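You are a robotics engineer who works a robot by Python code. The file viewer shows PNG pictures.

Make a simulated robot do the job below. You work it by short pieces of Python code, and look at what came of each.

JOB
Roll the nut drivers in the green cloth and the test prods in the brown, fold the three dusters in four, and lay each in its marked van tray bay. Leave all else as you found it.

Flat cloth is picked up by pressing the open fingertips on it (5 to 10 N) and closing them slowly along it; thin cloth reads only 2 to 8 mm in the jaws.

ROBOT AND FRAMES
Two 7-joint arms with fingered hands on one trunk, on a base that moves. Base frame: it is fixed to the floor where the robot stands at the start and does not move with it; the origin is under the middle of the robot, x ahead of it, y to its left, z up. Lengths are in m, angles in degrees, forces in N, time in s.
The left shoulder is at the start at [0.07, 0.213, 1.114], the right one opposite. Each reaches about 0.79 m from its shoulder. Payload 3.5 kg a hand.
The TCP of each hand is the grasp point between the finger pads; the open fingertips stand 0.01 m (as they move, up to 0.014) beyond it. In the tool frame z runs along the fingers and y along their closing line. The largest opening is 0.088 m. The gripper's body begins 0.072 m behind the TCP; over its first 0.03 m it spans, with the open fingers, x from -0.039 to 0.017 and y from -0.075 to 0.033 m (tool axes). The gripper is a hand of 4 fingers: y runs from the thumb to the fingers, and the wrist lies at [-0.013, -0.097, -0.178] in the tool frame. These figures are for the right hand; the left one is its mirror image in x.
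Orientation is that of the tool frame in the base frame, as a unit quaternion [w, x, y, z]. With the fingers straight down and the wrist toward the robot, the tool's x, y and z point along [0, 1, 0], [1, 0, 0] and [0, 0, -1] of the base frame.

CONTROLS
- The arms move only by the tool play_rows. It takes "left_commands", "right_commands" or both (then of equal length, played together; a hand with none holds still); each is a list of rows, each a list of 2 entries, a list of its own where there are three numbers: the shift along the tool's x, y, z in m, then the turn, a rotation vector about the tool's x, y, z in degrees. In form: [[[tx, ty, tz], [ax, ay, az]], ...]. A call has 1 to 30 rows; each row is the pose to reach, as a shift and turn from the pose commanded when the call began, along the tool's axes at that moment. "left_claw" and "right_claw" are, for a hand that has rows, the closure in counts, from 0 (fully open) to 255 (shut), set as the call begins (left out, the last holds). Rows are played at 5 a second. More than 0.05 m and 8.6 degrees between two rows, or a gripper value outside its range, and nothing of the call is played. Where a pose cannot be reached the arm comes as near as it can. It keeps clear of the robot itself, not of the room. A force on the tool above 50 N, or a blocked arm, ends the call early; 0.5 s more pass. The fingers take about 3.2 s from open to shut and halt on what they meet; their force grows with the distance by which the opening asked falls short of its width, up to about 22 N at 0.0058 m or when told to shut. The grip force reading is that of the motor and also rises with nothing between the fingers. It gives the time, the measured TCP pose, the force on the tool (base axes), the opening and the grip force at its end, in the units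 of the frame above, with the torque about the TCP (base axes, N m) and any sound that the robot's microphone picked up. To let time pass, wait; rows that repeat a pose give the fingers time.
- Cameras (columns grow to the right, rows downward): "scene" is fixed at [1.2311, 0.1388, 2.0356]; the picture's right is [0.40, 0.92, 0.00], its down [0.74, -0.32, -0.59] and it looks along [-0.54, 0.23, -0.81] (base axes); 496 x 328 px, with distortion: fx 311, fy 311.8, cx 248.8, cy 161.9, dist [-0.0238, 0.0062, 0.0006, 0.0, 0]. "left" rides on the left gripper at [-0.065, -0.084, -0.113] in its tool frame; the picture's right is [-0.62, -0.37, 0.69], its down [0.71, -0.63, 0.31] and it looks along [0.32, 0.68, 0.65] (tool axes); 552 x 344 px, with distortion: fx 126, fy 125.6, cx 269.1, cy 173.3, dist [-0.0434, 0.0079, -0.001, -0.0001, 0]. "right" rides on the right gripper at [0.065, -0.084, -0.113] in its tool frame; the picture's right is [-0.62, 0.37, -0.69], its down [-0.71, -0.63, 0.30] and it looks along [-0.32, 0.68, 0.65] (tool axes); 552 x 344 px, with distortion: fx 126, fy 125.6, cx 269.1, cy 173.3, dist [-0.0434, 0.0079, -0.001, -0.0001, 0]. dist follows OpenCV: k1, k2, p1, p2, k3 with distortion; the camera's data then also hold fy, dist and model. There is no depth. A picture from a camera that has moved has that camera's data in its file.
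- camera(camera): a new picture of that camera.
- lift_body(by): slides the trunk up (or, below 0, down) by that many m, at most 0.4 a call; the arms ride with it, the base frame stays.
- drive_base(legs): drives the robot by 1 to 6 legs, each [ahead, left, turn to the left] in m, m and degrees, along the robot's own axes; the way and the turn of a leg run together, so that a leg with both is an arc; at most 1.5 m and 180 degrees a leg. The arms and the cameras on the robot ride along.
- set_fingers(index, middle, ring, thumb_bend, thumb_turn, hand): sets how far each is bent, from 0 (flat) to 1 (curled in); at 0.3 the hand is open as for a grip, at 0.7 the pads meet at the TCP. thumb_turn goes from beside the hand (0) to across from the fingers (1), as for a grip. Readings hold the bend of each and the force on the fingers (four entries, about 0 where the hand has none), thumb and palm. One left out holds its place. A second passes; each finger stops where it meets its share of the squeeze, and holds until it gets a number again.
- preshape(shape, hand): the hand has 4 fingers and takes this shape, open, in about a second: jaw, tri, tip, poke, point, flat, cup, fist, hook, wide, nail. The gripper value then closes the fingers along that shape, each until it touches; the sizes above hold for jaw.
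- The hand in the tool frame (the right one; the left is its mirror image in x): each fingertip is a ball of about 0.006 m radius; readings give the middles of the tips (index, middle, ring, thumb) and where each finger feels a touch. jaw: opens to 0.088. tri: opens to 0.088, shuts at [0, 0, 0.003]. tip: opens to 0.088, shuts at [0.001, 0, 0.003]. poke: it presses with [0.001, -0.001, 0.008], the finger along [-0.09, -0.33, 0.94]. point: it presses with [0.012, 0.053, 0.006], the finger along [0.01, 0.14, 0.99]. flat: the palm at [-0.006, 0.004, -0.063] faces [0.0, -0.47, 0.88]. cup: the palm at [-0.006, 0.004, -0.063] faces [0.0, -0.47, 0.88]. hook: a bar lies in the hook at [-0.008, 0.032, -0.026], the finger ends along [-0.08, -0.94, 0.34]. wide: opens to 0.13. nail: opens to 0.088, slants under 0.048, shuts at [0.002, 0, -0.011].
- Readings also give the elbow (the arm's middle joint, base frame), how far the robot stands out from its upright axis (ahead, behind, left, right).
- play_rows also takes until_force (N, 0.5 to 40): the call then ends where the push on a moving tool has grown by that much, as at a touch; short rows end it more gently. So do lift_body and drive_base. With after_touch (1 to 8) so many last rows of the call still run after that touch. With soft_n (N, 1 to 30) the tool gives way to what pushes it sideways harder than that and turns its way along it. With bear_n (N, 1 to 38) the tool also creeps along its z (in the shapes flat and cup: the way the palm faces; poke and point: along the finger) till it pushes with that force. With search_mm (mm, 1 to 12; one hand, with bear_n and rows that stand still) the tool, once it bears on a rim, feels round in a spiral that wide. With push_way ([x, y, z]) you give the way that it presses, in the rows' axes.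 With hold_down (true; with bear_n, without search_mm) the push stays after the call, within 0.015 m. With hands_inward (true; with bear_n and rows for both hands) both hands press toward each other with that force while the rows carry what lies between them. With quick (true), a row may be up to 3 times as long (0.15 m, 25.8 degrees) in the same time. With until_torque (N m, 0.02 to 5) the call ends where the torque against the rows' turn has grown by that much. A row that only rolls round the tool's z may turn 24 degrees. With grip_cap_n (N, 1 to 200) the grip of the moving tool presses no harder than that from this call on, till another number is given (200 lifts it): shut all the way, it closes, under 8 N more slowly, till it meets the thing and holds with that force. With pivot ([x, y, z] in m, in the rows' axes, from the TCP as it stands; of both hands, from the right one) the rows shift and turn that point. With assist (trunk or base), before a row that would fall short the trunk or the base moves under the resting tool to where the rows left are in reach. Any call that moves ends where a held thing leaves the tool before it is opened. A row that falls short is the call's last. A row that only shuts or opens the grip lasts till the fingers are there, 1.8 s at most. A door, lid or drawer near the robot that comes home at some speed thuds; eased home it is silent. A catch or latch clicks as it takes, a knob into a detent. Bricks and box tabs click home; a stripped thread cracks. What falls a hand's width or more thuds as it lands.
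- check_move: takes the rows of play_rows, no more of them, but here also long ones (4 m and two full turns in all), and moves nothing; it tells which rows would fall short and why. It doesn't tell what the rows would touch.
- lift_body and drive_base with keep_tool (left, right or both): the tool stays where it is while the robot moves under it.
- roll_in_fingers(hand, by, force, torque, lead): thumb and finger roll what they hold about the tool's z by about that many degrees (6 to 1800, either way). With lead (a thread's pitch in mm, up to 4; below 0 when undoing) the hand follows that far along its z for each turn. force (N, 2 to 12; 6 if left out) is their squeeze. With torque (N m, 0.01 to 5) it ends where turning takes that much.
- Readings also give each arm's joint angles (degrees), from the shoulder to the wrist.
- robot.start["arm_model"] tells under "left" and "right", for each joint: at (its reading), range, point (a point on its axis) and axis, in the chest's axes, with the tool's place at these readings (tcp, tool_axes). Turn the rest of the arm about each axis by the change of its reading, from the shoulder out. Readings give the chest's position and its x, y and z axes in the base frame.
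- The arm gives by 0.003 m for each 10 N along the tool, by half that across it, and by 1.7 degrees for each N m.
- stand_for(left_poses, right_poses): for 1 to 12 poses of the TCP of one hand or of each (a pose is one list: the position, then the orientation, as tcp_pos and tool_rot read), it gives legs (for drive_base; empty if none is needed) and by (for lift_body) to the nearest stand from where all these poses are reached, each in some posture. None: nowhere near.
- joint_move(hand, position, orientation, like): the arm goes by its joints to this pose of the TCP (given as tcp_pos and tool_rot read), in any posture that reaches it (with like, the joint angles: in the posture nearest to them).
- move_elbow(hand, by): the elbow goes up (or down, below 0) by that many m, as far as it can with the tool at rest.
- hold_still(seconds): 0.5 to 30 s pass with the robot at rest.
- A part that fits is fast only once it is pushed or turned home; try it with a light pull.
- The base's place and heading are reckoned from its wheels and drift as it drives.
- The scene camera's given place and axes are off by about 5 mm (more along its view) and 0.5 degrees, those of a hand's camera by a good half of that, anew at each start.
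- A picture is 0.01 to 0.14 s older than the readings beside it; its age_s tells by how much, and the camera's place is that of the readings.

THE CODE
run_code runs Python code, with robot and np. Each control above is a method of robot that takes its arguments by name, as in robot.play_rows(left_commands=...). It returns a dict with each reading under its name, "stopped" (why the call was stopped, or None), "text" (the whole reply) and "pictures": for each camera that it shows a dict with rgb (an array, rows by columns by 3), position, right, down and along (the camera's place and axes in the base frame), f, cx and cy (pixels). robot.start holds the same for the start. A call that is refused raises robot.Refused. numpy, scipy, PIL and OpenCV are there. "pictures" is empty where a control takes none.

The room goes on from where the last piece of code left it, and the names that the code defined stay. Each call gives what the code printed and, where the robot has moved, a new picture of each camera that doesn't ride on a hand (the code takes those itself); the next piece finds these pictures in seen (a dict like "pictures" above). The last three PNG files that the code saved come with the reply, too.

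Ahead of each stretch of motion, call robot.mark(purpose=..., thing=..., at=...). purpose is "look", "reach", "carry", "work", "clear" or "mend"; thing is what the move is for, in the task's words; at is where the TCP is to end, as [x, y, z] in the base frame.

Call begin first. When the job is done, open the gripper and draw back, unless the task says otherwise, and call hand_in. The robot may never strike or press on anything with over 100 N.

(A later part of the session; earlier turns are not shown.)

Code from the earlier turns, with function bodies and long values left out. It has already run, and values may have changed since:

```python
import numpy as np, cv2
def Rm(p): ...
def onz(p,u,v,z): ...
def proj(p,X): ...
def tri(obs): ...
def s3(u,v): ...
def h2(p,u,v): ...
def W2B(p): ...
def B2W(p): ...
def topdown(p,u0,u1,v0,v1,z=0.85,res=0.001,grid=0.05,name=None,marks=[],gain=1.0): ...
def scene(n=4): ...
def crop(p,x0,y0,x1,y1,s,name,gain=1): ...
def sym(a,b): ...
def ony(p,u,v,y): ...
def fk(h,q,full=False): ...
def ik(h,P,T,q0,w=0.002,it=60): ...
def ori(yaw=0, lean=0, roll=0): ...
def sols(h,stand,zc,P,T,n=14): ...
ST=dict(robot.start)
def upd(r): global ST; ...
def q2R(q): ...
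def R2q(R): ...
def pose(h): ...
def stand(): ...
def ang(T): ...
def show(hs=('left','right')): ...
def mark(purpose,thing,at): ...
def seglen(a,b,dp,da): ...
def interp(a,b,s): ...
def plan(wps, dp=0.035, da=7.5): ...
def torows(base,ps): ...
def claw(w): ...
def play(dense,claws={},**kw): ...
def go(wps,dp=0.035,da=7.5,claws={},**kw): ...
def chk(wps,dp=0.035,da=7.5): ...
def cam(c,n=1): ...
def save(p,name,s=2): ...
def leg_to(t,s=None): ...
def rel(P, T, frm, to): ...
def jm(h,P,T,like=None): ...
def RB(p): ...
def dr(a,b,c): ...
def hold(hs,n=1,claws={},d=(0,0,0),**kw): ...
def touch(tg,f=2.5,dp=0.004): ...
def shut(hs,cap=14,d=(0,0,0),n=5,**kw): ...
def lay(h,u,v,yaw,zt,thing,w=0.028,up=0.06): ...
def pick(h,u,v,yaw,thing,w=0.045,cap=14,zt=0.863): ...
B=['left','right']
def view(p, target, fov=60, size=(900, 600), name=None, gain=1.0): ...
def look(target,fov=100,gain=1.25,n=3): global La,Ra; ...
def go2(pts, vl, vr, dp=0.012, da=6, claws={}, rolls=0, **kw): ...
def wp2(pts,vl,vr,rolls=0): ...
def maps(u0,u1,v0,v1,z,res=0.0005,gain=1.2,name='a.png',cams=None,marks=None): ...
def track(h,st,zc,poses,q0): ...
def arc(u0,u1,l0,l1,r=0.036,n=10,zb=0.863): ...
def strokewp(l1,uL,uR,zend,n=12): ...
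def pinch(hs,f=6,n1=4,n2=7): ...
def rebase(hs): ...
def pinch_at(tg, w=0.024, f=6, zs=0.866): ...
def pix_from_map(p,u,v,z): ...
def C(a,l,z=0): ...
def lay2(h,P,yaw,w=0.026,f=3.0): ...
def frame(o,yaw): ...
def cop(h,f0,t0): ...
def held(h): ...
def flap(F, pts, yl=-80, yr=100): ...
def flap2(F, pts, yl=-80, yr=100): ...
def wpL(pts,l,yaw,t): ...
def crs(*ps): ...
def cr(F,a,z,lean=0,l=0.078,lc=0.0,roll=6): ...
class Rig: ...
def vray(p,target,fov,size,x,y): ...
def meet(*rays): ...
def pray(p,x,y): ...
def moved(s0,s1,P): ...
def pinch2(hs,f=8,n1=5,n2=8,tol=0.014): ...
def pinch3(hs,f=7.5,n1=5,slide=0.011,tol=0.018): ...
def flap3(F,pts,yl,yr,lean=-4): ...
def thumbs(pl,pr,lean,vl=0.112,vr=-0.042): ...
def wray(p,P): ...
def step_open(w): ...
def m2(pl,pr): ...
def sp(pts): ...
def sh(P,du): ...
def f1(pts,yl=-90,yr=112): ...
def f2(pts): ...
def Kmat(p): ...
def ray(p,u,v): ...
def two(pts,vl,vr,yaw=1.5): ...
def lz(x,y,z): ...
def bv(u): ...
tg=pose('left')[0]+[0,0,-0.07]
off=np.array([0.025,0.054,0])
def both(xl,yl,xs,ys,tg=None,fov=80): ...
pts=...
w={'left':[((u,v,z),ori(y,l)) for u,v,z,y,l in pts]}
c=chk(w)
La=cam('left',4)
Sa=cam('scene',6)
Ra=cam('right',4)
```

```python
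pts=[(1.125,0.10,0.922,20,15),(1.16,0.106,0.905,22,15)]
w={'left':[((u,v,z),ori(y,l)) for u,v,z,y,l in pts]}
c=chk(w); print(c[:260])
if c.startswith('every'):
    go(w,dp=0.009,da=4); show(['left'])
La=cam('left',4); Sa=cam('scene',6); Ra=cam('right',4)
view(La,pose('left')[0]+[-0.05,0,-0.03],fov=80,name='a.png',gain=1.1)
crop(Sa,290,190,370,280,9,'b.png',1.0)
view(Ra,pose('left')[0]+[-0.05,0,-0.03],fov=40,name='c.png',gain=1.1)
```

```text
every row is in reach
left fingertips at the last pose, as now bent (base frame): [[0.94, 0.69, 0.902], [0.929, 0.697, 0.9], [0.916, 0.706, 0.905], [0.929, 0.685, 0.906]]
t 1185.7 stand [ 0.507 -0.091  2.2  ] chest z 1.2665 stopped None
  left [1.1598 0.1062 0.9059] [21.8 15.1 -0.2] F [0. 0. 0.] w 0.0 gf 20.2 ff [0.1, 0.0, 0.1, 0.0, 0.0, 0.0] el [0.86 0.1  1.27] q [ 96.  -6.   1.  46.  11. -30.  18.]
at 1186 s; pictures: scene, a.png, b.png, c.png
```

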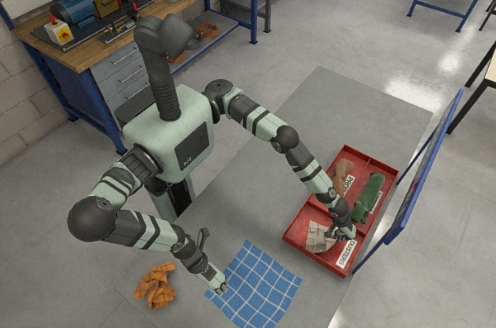

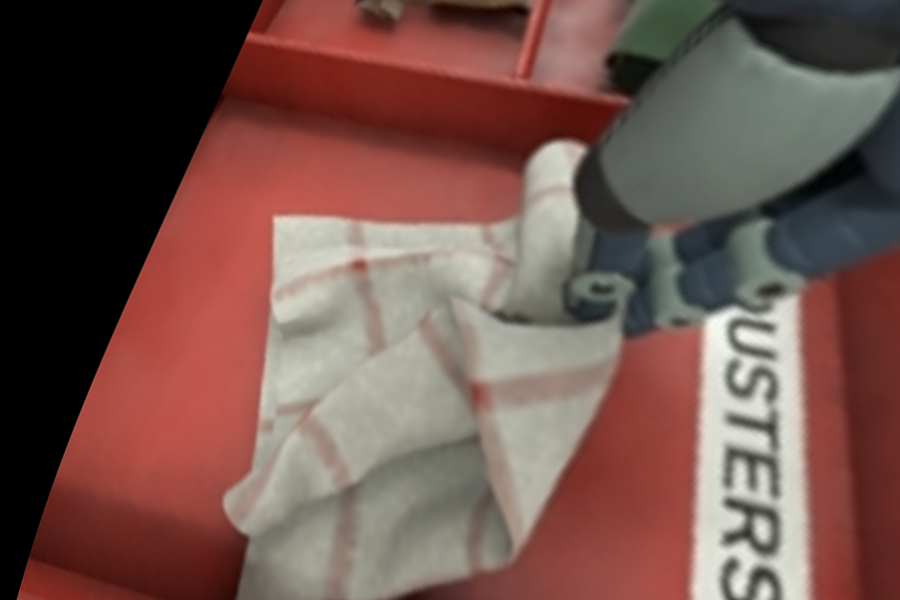

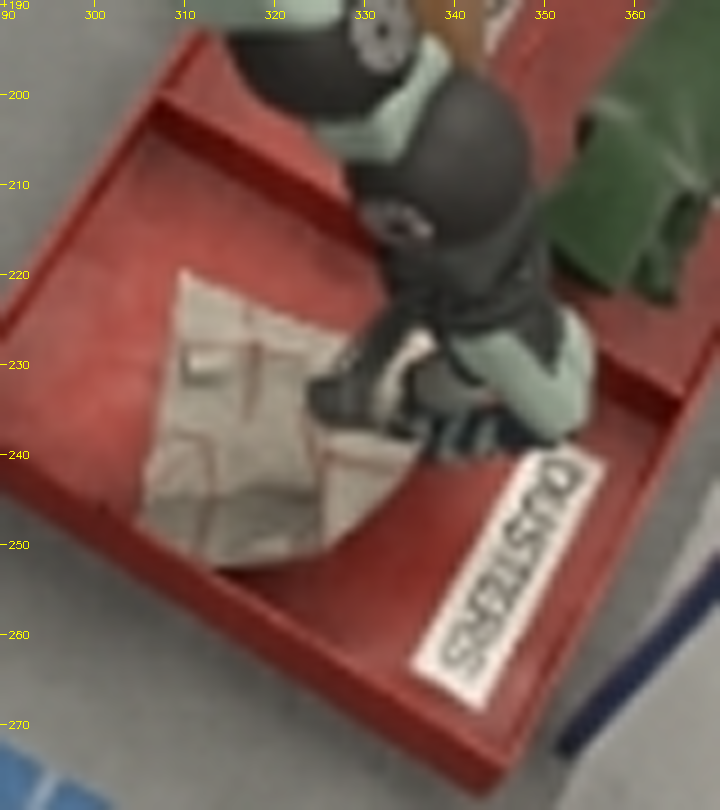

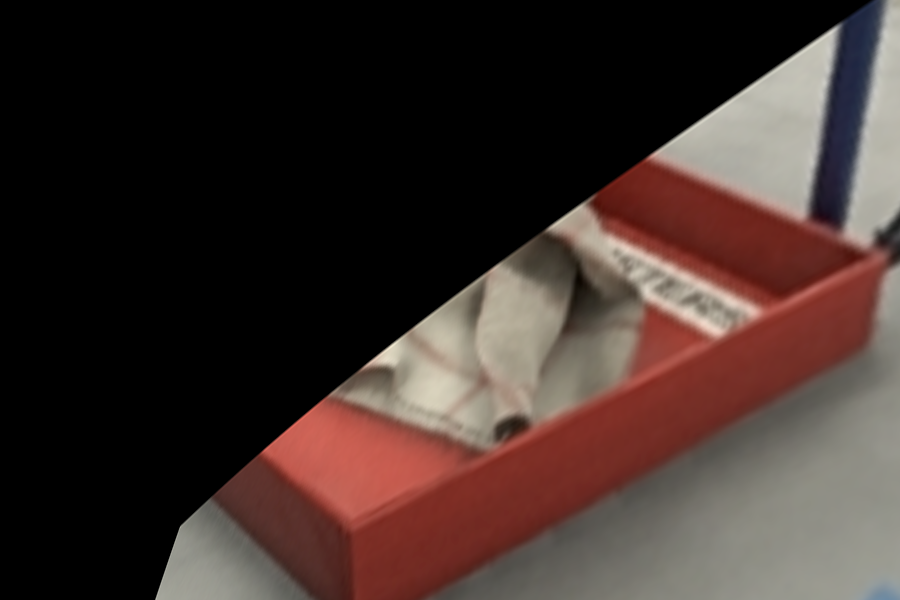

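```python
topdown(La,0.97,1.27,-0.02,0.22,z=0.865,res=0.0004,name='a.png',marks=[pose('left')[0]])
tg=pose('left')[0]+[-0.05,0,-0.03]
def LR(xl,yl,xr,yr,fl=80,fr=40): return meet(vray(La,tg,fl,(900,600),xl,yl),vray(Ra,tg,fr,(900,600),xr,yr))
print('centre pt',LR(482,395,520,240)); print('side bend',LR(517,555,642,292)); print('top corner',LR(235,515,508,435))
print(both(455,298,325.5,237,tg)); print(both(482,395,325.5,240,tg)); print(both(517,555,326,250.5,tg))
print(B2W(La['position']))
```

```text
centre pt (array([1.1268, 0.0718, 0.9112]), [0.0066, 0.0066])
side bend (array([1.1502, 0.0358, 0.8992]), [0.0006, 0.0006])
top corner (array([1.0738, 0.0212, 0.8724]), [0.0014, 0.0014])
(array([1.1203, 0.0744, 0.9347]), [0.0034, 0.0034])
(array([1.1288, 0.0603, 0.9332]), [0.0034, 0.0034])
(array([1.1468, 0.0348, 0.9143]), [0.0016, 0.0016])
[1.13642362 0.02680786 1.0379    ]
at 1186 s; pictures: a.png
```

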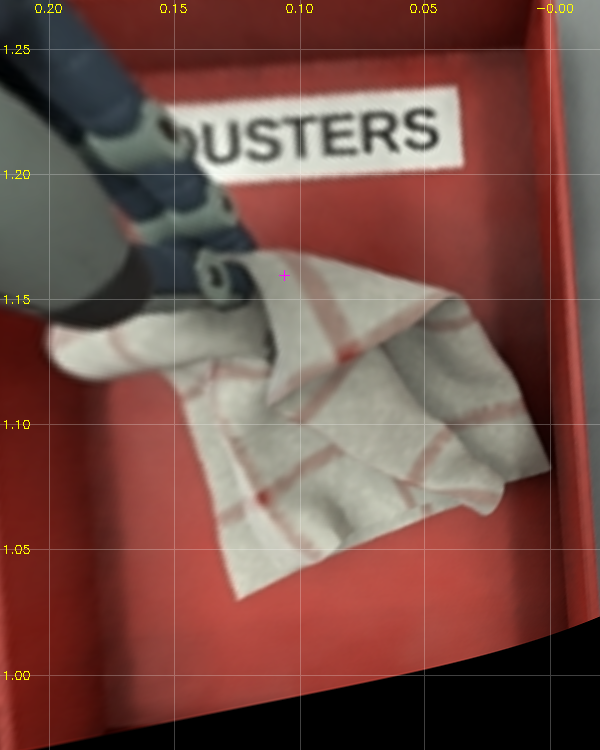

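```python
pts=[(1.163,0.115,0.897,48,13)]
w={'left':[((u,v,z),ori(y,l)) for u,v,z,y,l in pts]}
c=chk(w); print(c[:260])
if c.startswith('every'):
    go(w,dp=0.009,da=4); show(['left'])
La=cam('left',4); Sa=cam('scene',6); Ra=cam('right',4)
topdown(La,0.97,1.27,-0.02,0.22,z=0.865,res=0.0004,name='a.png',marks=[pose('left')[0]])
crop(Sa,290,190,370,280,9,'b.png',1.0)
view(Ra,pose('left')[0]+[-0.05,0,-0.03],fov=40,name='c.png',gain=1.1)
```

```text
every row is in reach
left fingertips at the last pose, as now bent (base frame): [[0.939, 0.701, 0.893], [0.926, 0.703, 0.891], [0.911, 0.705, 0.896], [0.932, 0.692, 0.897]]
t 1187.7 stand [ 0.507 -0.091  2.2  ] chest z 1.2665 stopped None
  left [1.1632 0.1148 0.896 ] [48.4 12.8  0.6] F [0.3 0.2 0. ] w 0.0 gf 19.9 ff [0.0, 0.1, 0.0, 0.1, 0.1, 0.0] el [0.86 0.08 1.23] q [ 88. -10.  -0.  32.  27. -40.  36.]
at 1188 s; pictures: scene, a.png, b.png, c.png
```

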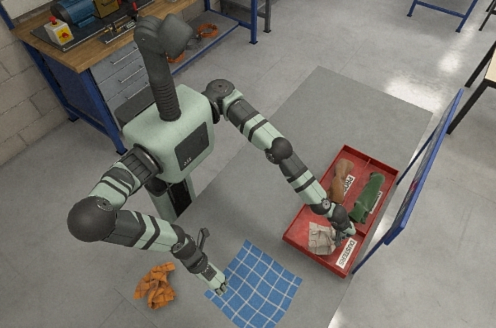

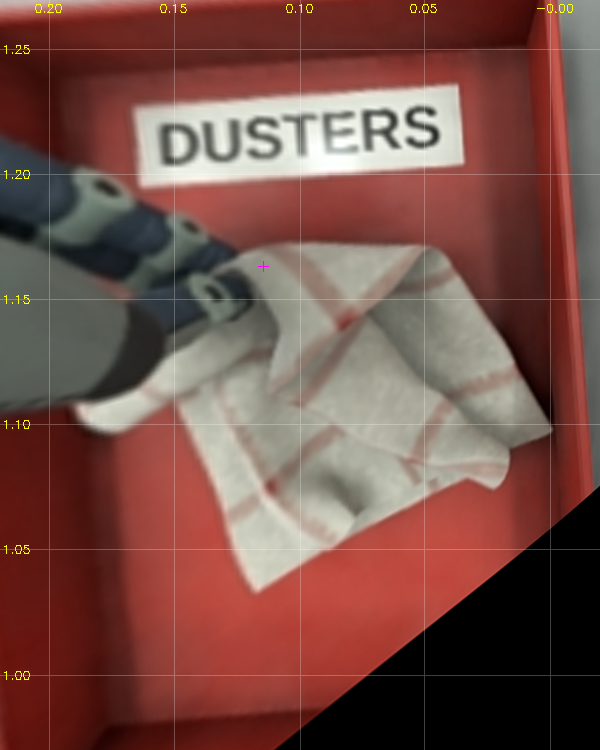

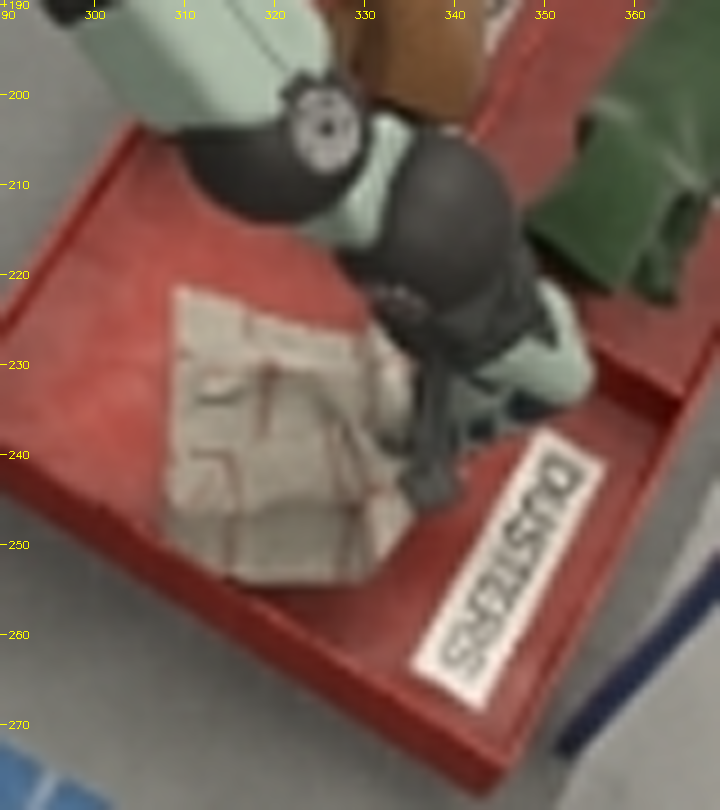

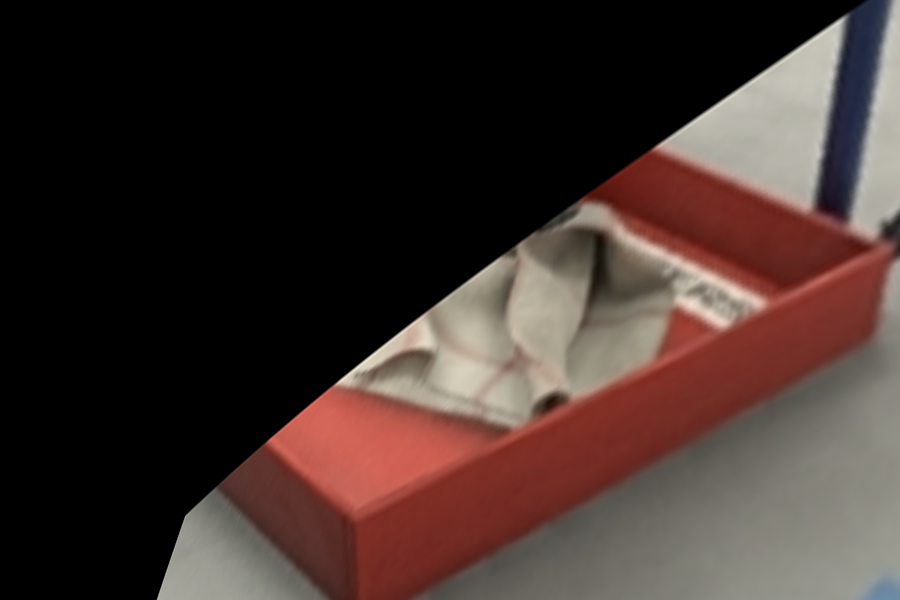

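```python
mark('clear','cream duster',(1.15,0.11,0.96))
go({'left':[((1.166,0.113,0.892),ori(30,13))]},dp=0.009,da=5)
hold(['left'],4,claws={'left':claw(0.028)})
go({'left':[((1.168,0.113,0.92),ori(26,10)),((1.15,0.11,0.965),ori(20,2))]},dp=0.014,da=5); show(['left'])
La=cam('left',4); Sa=cam('scene',6); Ra=cam('right',4)
topdown(La,0.97,1.27,-0.02,0.22,z=0.865,res=0.0004,name='a.png',marks=[pose('left')[0]])
crop(Sa,290,190,370,280,9,'b.png',1.0)
view(Ra,(1.11,0.09,0.87),fov=35,name='c.png',gain=1.1)
```

```text
t 1192.5 stand [ 0.507 -0.091  2.2  ] chest z 1.2665 stopped None
  left [1.1496 0.1102 0.9648] [19.7  2.  -0.1] F [ 0.2 -0.   0.2] w 0.0271 gf 0.0 ff [0.1, 0.0, 0.0, 0.0, 0.1, 0.1] el [0.85 0.09 1.36] q [113.  -8.   2.  74.  13.  -6.  20.]
at 1193 s; pictures: scene, a.png, b.png, c.png
```

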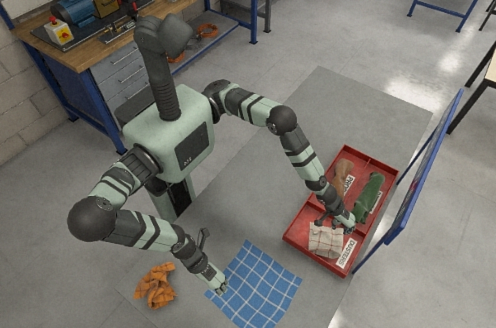

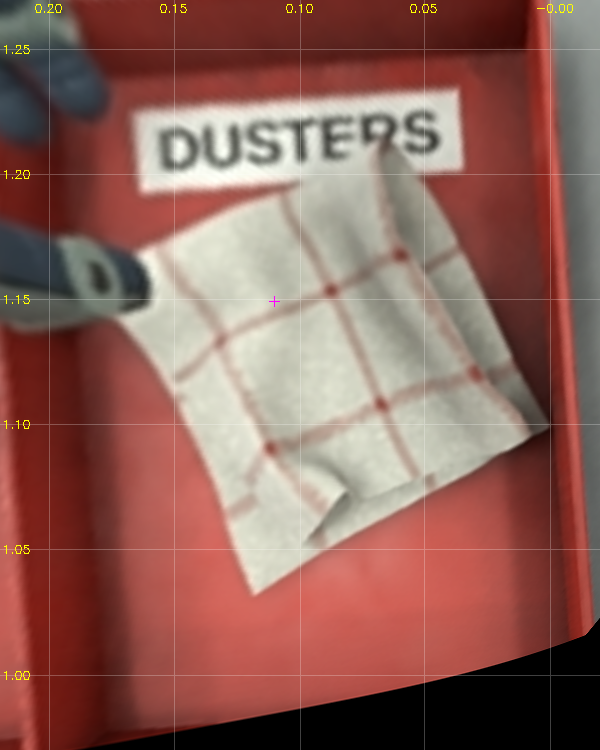

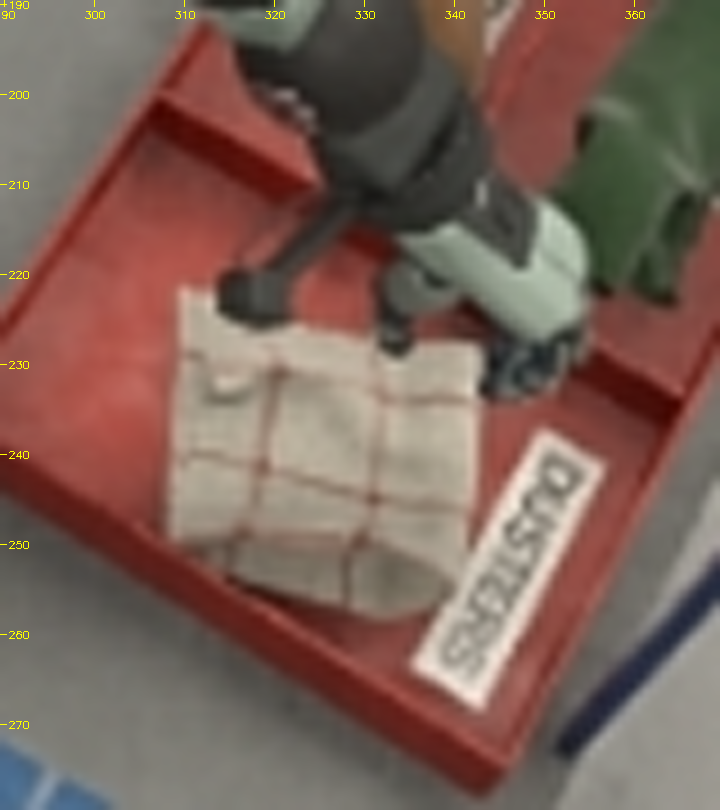

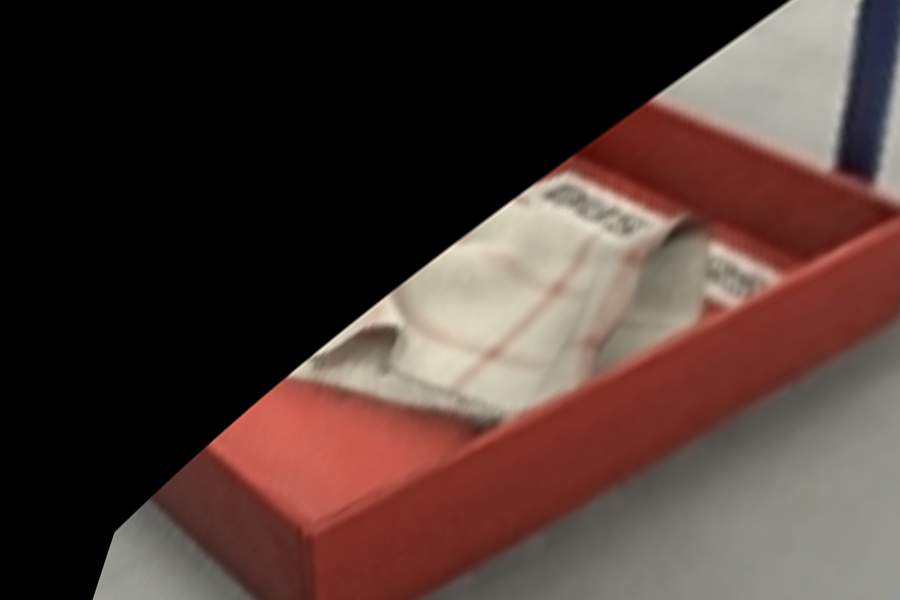

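```python
La=cam('left',10); Ra=cam('right',10); Sa=cam('scene',12)
tg=np.array((1.075,0.10,0.865))
view(La,tg,fov=35,name='a.png',gain=0.85)
view(Ra,tg,fov=18,name='b.png',gain=0.9)
topdown(Sa,0.96,1.22,-0.07,0.17,z=0.865,res=0.0004,name='c.png',gain=1.0)
print(B2W(La['position']),B2W(Ra['position']))
```

```text
[1.09660563 0.02175929 1.0813    ] [ 0.85144061 -0.26231769  1.1329    ]
at 1193 s; pictures: a.png, b.png, c.png
```

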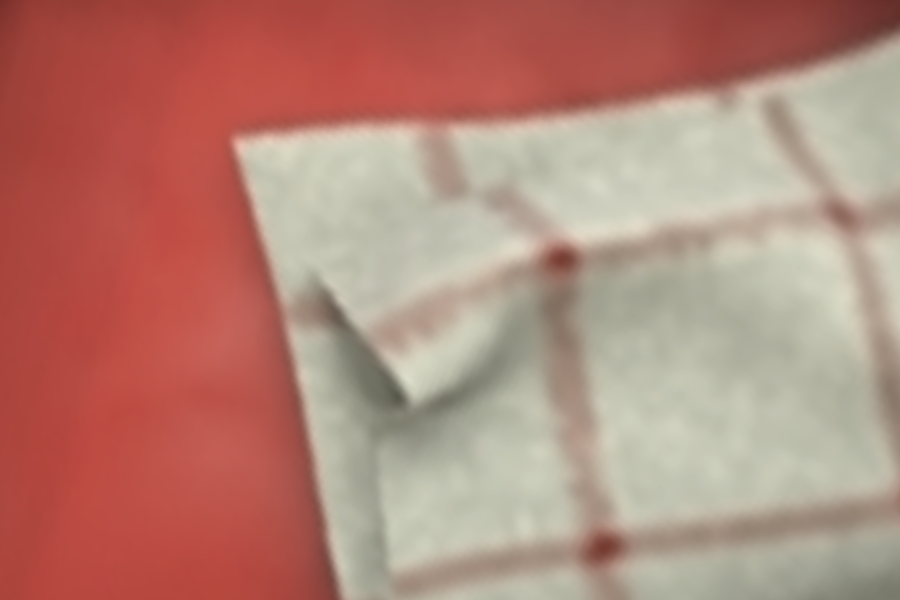

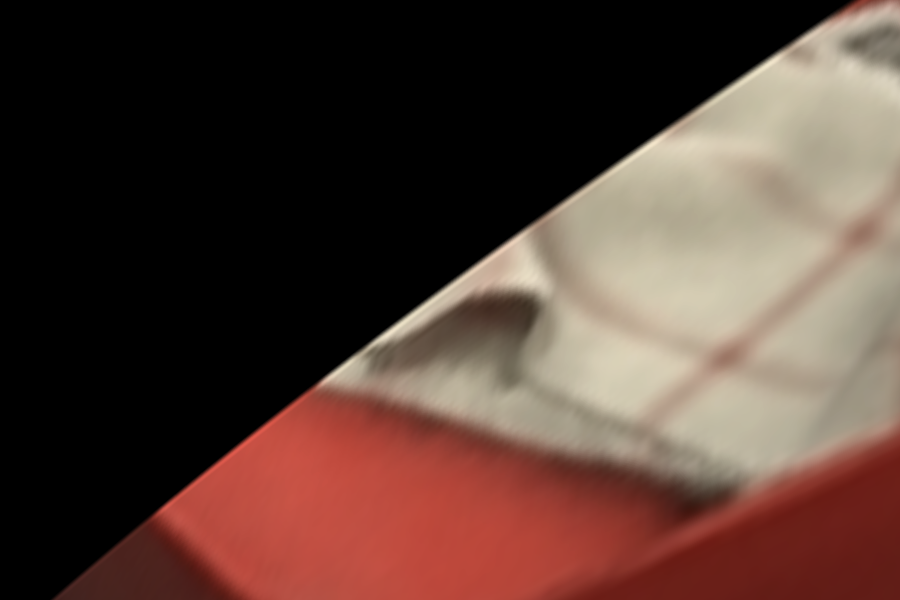

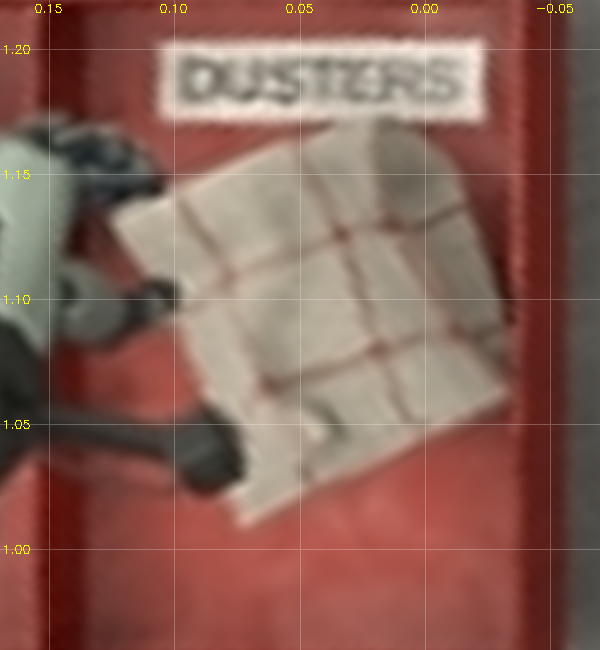

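```python
def LR(xl,yl,xr,yr,fl=35,fr=18): return meet(vray(La,tg,fl,(900,600),xl,yl),vray(Ra,tg,fr,(900,600),xr,yr))
print('apex',LR(410,402,537,300)); print('cross',LR(600,548,725,355)); print('corner',LR(316,272,372,352)); print('base',LR(378,432,515,378))
print(ST['left_fingertips'])
```

```text
apex (array([1.0761, 0.077 , 0.8776]), [0.0018, 0.0018])
cross (array([1.1092, 0.0671, 0.8604]), [0.0017, 0.0017])
corner (array([1.0544, 0.0971, 0.8641]), [0.0027, 0.0027])
base (array([1.071 , 0.0748, 0.8646]), [0.0014, 0.0014])
[[-0.0045, 0.02, 0.0028], [0.0094, 0.0211, 0.0037], [0.0218, 0.0206, 0.0003], [0.0004, -0.0219, 0.0029]]
at 1193 s; pictures: none, as the robot has not moved
```

```python
mark('work','cream duster',(1.042,0.104,0.875))
T=ori(26,2)
w={'left':[((1.095,0.05,0.92),T),((1.082,0.039,0.89),T),((1.081,0.039,0.8755),T)]}
w2={'left':[((1.043,0.103,0.8745),T),((1.04,0.108,0.895),T),((1.06,0.12,0.96),ori(15,0))]}
c=chk({'left':w['left']+w2['left']}); print(c[:60])
if c.startswith('every'):
    go(w,dp=0.02); show(['left'])
    go(w2,dp=0.011); show(['left'])
La=cam('left',6); Sa=cam('scene',6); Ra=cam('right',4)
topdown(La,0.97,1.27,-0.02,0.22,z=0.865,res=0.0004,name='a.png',marks=[pose('left')[0]],gain=0.9)
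crop(Sa,290,190,370,280,9,'b.png',1.0)
view(Ra,(1.11,0.09,0.87),fov=35,name='c.png',gain=1.0)
```

```text
every row is in reach
left fingertips at the last pose, as n
t 1194.6 stand [ 0.507 -0.091  2.2  ] chest z 1.2674 stopped None
  left [1.0806 0.038  0.8753] [26.1  2.1  0.1] F [ 0.1  0.  -0.2] w 0.0271 gf 0.1 ff [0.1, 0.0, 0.0, 0.0, 0.0, 0.0] el [0.86 0.07 1.3 ] q [103. -11.  18.  78.  34.   6.  30.]
t 1198.7 stand [ 0.507 -0.091  2.2  ] chest z 1.2675 stopped None
  left [1.0598 0.1215 0.9595] [15.   0.2 -0.1] F [ 0.2 -0.   0. ] w 0.0271 gf 0.0 ff [0.0, 0.0, 0.0, 0.1, 0.0, 0.2] el [0.83 0.14 1.4 ] q [122.   2.  11. 102.  19.  16.  13.]
at 1199 s; pictures: scene, a.png, b.png, c.png
```

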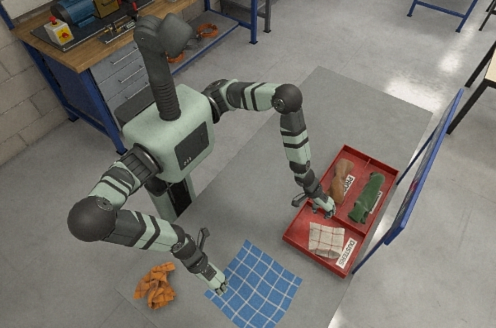

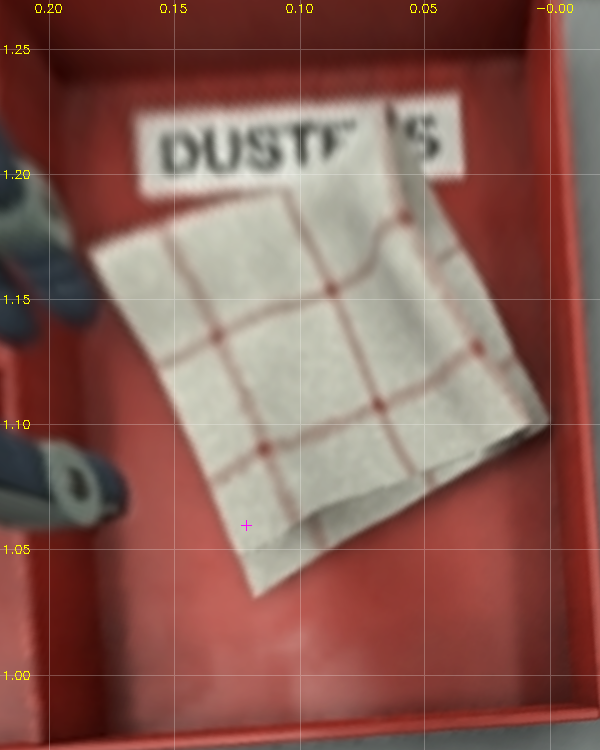

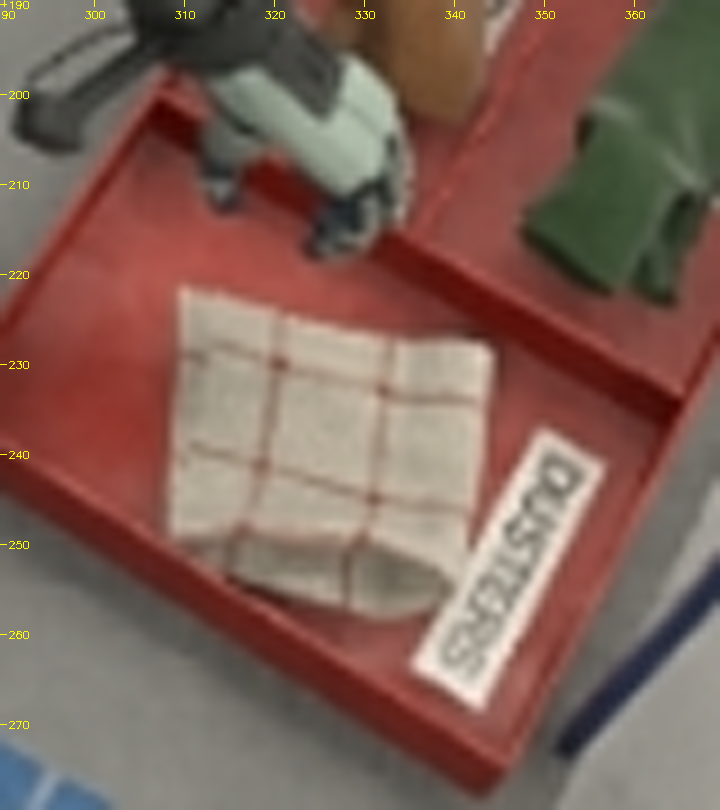

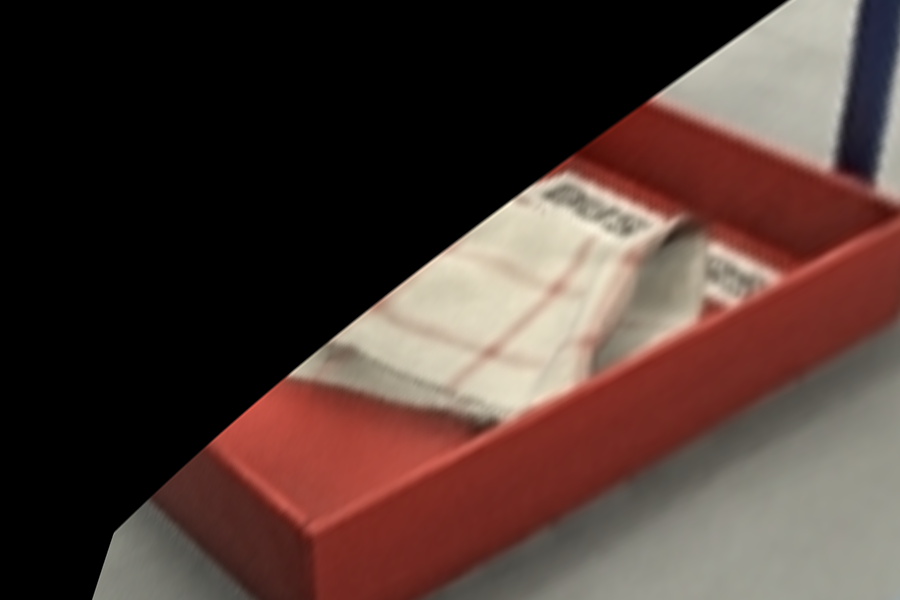

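```python
topdown(Ra,0.8,1.2,-0.42,-0.02,z=0.855,res=0.0005,name='a.png',marks=[pose('right')[0]])
topdown(Sa,0.78,1.18,-0.47,-0.07,z=0.855,res=0.0005,name='b.png')
```

```text
at 1199 s; pictures: a.png, b.png
```

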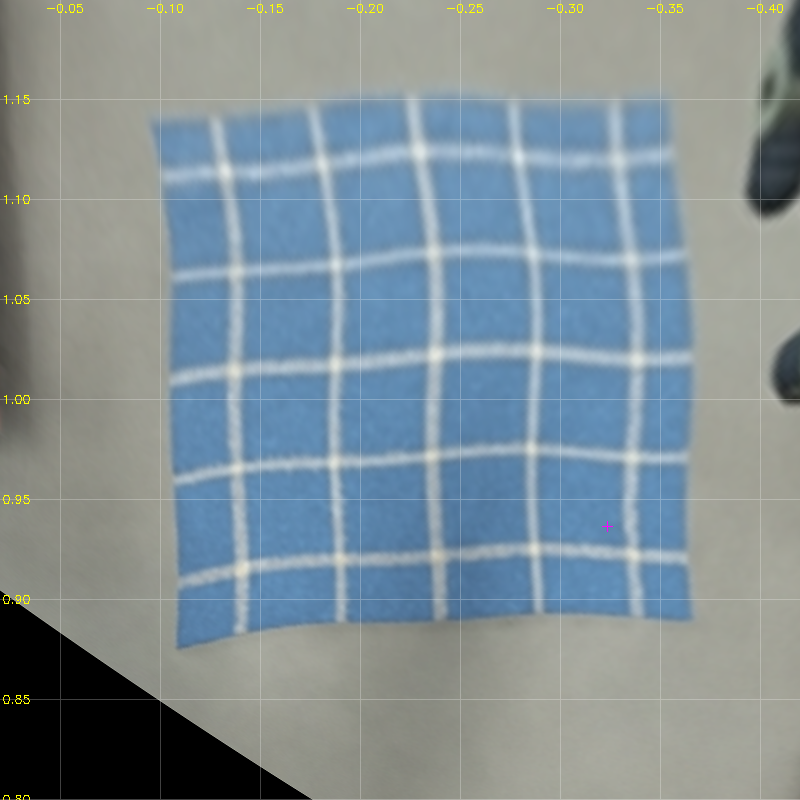

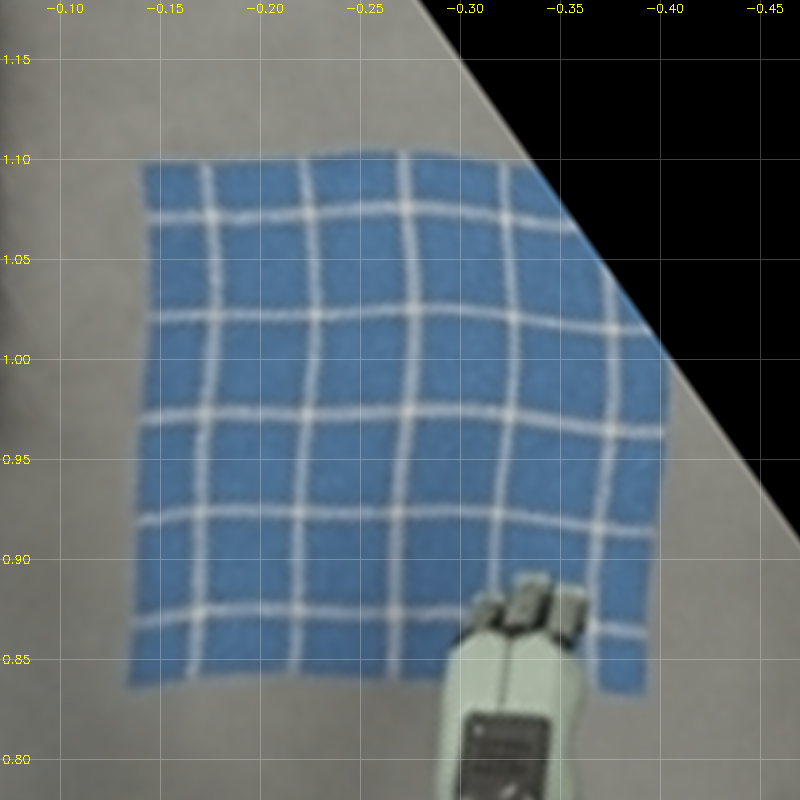

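```python
mark('reach','blue duster',(1.01,-0.135,0.866))
w={'left':[((1.03,0.0,0.965),ori(8,0)),((1.005,-0.134,0.915),ori(2,0.6))],'right':[((0.98,-0.33,0.965),ori(2,0)),((1.014,-0.338,0.915),ori(2,0))]}
c=chk(w); print(c[:60])
if c.startswith('every'):
    go(w,dp=0.025,claws={'left':claw(0.034),'right':claw(0.034)}); show(B)
La=cam('left',6); Ra=cam('right',6)
maps(0.86,1.17,-0.40,-0.07,0.855,res=0.0005,name='a.png',gain=1.1)
print(ST['left_fingertips'],ST['right_fingertips'])
```

```text
every row is in reach
left fingertips at the last pose, as n
t 1201.7 stand [ 0.507 -0.091  2.2  ] chest z 1.267 stopped None
  left [ 1.0056 -0.1345  0.9149] [2.  0.1 0.4] F [0.3 0.1 0.3] w 0.0323 gf 0.0 ff [0.0, 0.0, 0.0, 0.0, 0.1, 0.0] el [0.85 0.03 1.31] q [103. -16.  46.  86.  52.  20.  14.]
  right [ 1.0138 -0.3381  0.915 ] [1.9 0.  0.3] F [ 0.6 -0.6  0.5] w 0.033 gf 0.0 ff [0.0, 0.0, 0.0, 0.0, 0.0, 0.1] el [ 0.82 -0.45  1.36] q [118.  32.  13. 112.   9.  30. -29.]
[[-0.0056, 0.0231, 0.0026], [0.009, 0.0231, 0.0039], [0.023, 0.0241, 0.0004], [0.0001, -0.0232, 0.002]] [[0.0039, 0.0228, 0.0045], [-0.0083, 0.0232, 0.0043], [-0.0233, 0.0245, -0.0001], [0.0001, -0.0241, 0.0021]]
at 1202 s; pictures: scene, a.png
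```

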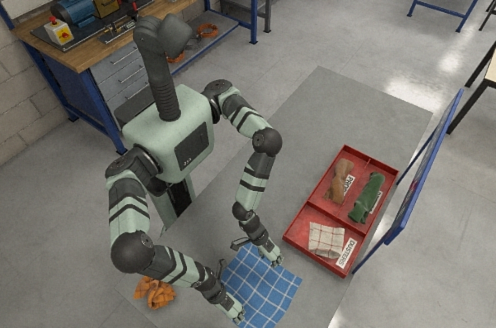

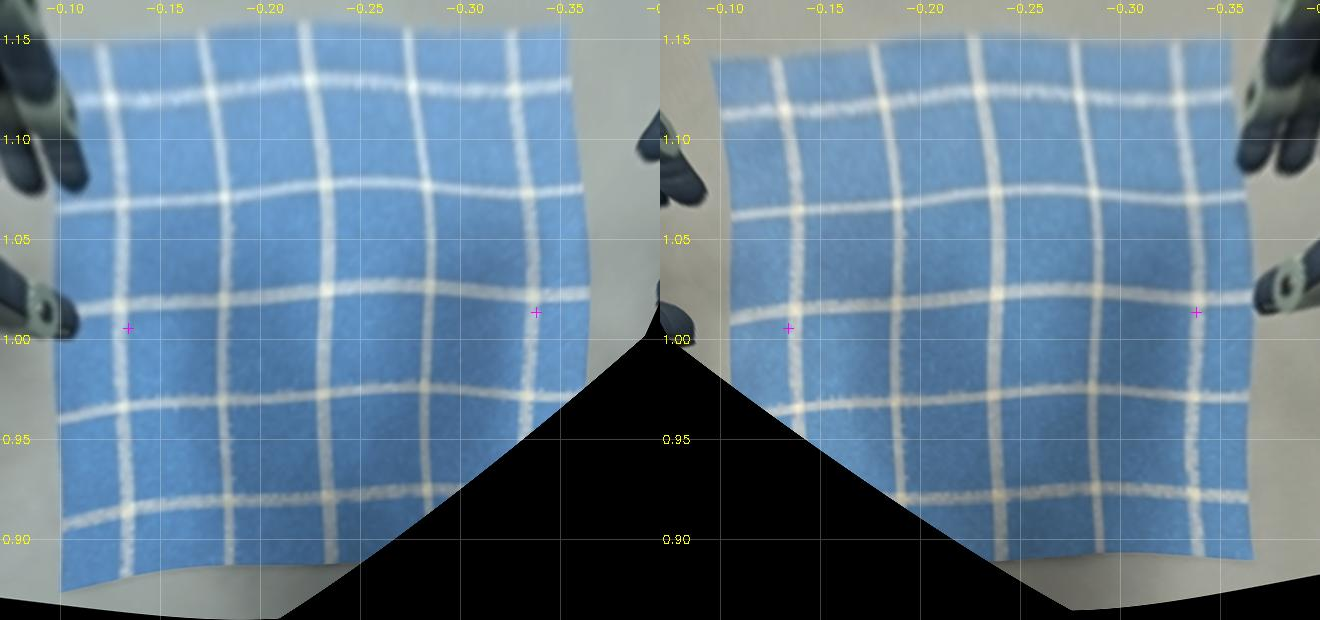

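```python
go({'left':[((1.011,-0.131,0.88),ori(2,0.6)),((1.011,-0.131,0.865),ori(2,0.6))],'right':[((1.016,-0.335,0.881),ori(2,0)),((1.016,-0.335,0.866),ori(2,0))]},dp=0.016); show(B)
g=pinch2(B); show(B)
La=cam('left',4); Ra=cam('right',4)
maps(0.86,1.17,-0.40,-0.07,0.856,res=0.0005,name='a.png',gain=1.1)
```

```text
t 1203.1 stand [ 0.507 -0.091  2.2  ] chest z 1.2674 stopped None
  left [ 1.0109 -0.1317  0.8646] [1.8 0.6 0.1] F [0.1 0.  0.1] w 0.0323 gf 0.1 ff [0.0, 0.0, 0.0, 0.0, 0.1, 0.1] el [0.85 0.04 1.26] q [ 92. -14.  47.  78.  51.  26.   5.]
  right [ 1.0163 -0.3355  0.8657] [ 1.8  0.1 -0.3] F [ 0.4 -0.7  0.5] w 0.033 gf 0.0 ff [0.1, 0.0, 0.1, 0.0, 0.0, 0.1] el [ 0.84 -0.44  1.32] q [107.  30.  15. 105.   6.  32. -30.]
cop {'left': (array([ 0.1,  0.4, -7.8]), array([0.0044, 0.0209])), 'right': (array([-0.4, -0.5, -8.3]), array([0.0001, 0.0033]))}
cop {'left': (array([-0.3, -0.5, -9.6]), array([ 0.0068, -0.004 ])), 'right': (array([ 0.1,  0. , -5.2]), array([ 0.0025, -0.0075]))}
gap {'left': 0.0115, 'right': 0.0076}
t 1210.8 stand [ 0.507 -0.091  2.2  ] chest z 1.2675 stopped None
  left [ 1.0112 -0.1318  0.8629] [ 2.  -0.7 -0.5] F [-0.9 -0.9  9. ] w 0.0 gf 19.1 ff [0.0, 0.0, 0.0, 0.0, 0.0, 0.0] el [0.85 0.04 1.25] q [ 91. -14.  47.  78.  50.  28.   5.]
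  right [ 1.0166 -0.333   0.8621] [ 1.9 -0.1 -0.1] F [0.9 1.5 7.6] w 0.0 gf 19.7 ff [0.0, 0.1, 0.1, 0.0, 0.0, 0.0] el [ 0.85 -0.43  1.31] q [106.  30.  15. 104.   5.  32. -30.]
at 1211 s; pictures: scene, a.png
```

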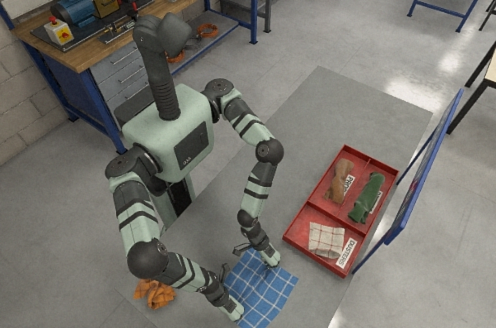

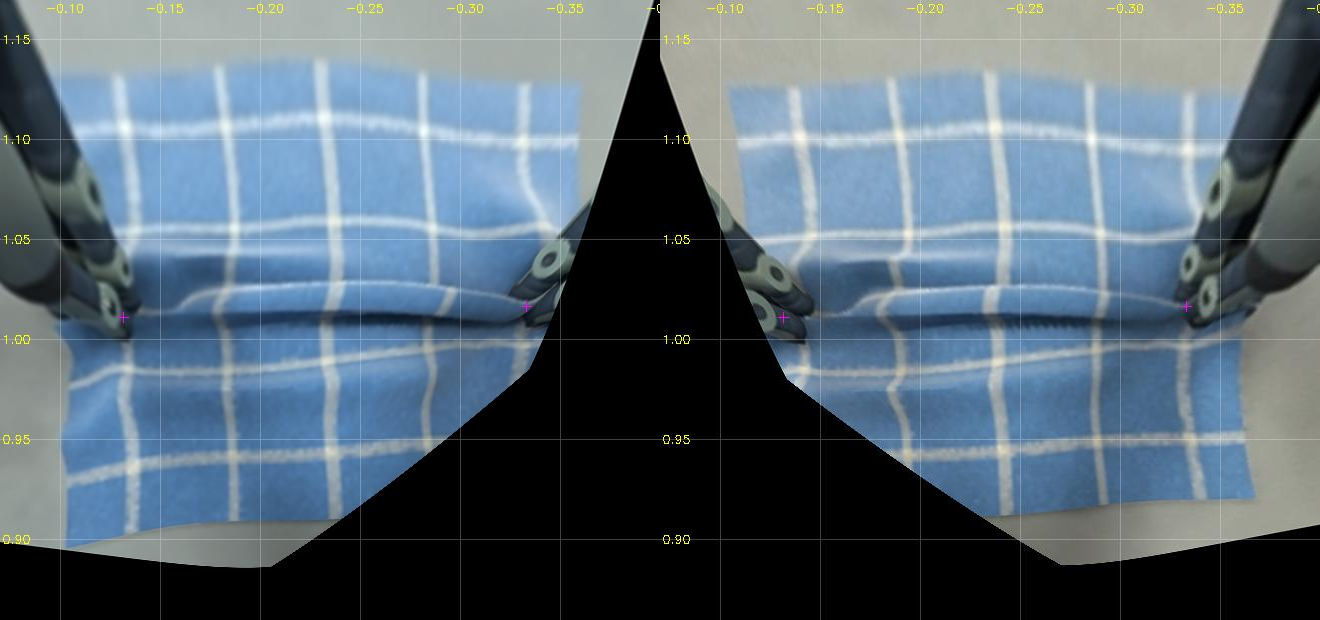

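```python
mark('work','blue duster',(1.067,-0.233,1.0))
vl,vr=-0.133,-0.332
w=two([(1.014,0.89,0),(1.018,0.94,-1),(1.035,0.99,-3),(1.067,1.002,-5)],vl,vr,1.6)
w2=two([(1.067,0.99,-5),(1.052,0.977,-6),(1.027,0.962,-8),(0.992,0.93,-10),(0.962,0.897,-13),(0.94,0.872,-15)],vl,vr,1.6)
c=chk({h:w[h]+w2[h] for h in B}); print(c[:300])
if c.startswith('every'):
    go(w,dp=0.014); show(B); print([held(h) for h in B])
La=cam('left',4); Ra=cam('right',4); Sa=cam('scene',4)
view(La,(1.067,-0.233,0.93),fov=90,name='a.png',gain=1.2); view(Ra,(1.067,-0.233,0.93),fov=90,name='b.png',gain=1.2)
```

```text
every row is in reach
left fingertips at the last pose, as now bent (base frame): [[0.876, 0.372, 0.865], [0.869, 0.383, 0.865], [0.856, 0.392, 0.868], [0.865, 0.37, 0.862]]
right fingertips at the last pose, as now bent (base frame): [[0.977, 0.21, 0.867], [0.986, 0.199, 0.867], [0.99, 0.184, 0.868
t 1214.2 stand [ 0.507 -0.091  2.2  ] chest z 1.2674 stopped None
  left [ 1.0644 -0.1332  0.9984] [ 1.7 -5.1  0.3] F [ 0.2 -0.6 -0.2] w 0.0 gf 19.6 ff [0.0, 0.0, 0.0, 0.0, 0.0, 0.0] el [0.85 0.05 1.34] q [109. -11.  54.  81.  56.  18.   3.]
  right [ 1.0694 -0.3338  0.9993] [ 1.7 -4.8 -0.1] F [0.4 0.2 0.6] w 0.0 gf 19.5 ff [0.1, 0.0, 0.1, 0.0, 0.1, 0.0] el [ 0.81 -0.44  1.41] q [129.  31.  16. 109.  16.  22. -26.]
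[0.0099, 0.0076]
at 1216 s; pictures: scene, a.png, b.png
```

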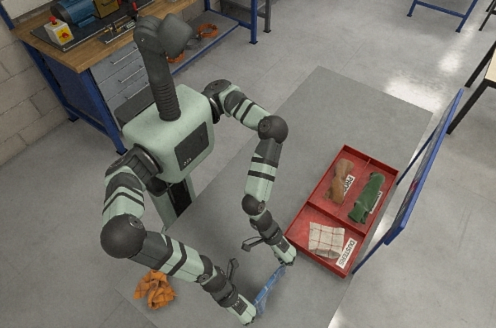

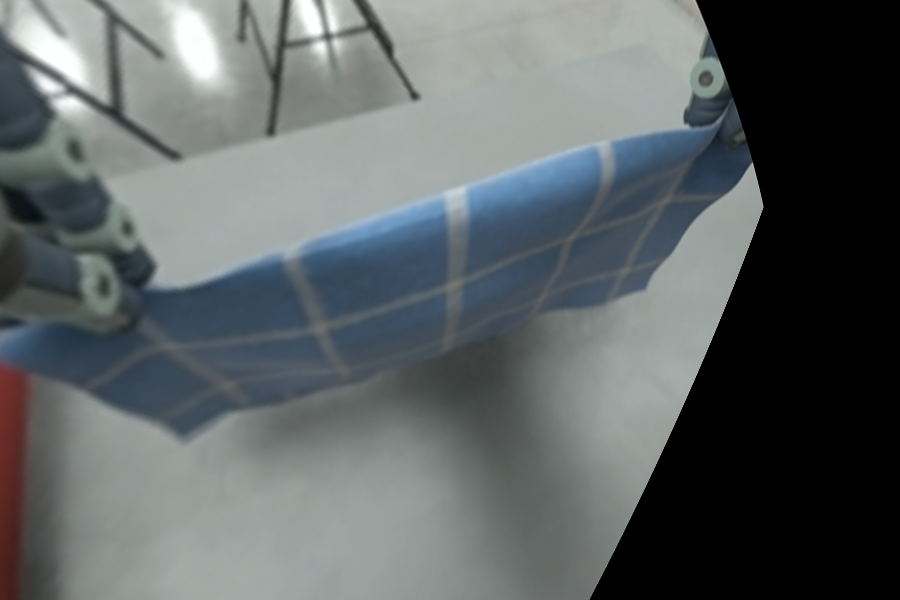

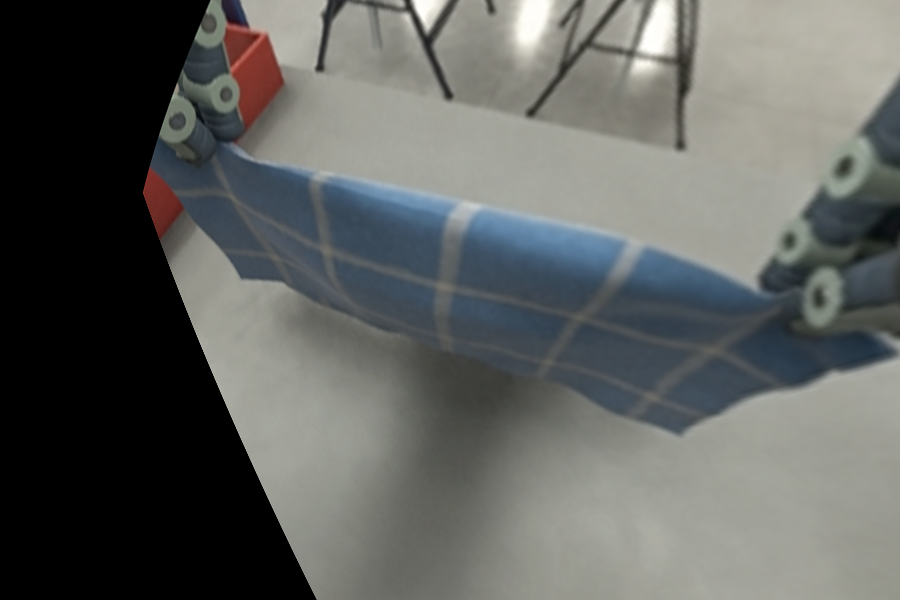

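```python
mark('work','blue duster',(0.94,-0.233,0.872))
w2=two([(1.066,0.984,-5),(1.054,0.972,-6),(1.029,0.957,-8),(0.994,0.927,-10),(0.964,0.896,-13),(0.943,0.872,-15)],vl,vr,1.6)
go(w2,dp=0.013); show(B)
La=cam('left',4); Ra=cam('right',4)
maps(0.86,1.17,-0.40,-0.07,0.858,res=0.0005,name='a.png',gain=1.1)
```

```text
t 1219.6 stand [ 0.507 -0.091  2.2  ] chest z 1.2668 stopped None
  left [ 0.94   -0.1331  0.8713] [  1.7 -14.7   0.1] F [ 0.5 -0.7  0.1] w 0.0 gf 19.9 ff [0.0, 0.1, 0.0, 0.0, 0.0, 0.1] el [0.84 0.   1.23] q [ 86. -21.  48.  92.  78.  51.  38.]
  right [ 0.9466 -0.3325  0.8727] [  1.8 -15.3   0.3] F [ 0.2 -0.1  0.3] w 0.0 gf 19.7 ff [0.1, 0.0, 0.0, 0.0, 0.0, 0.1] el [ 0.84 -0.45  1.27] q [ 98.  33.   0. 120. -51.  60. -71.]
at 1220 s; pictures: scene, a.png
```

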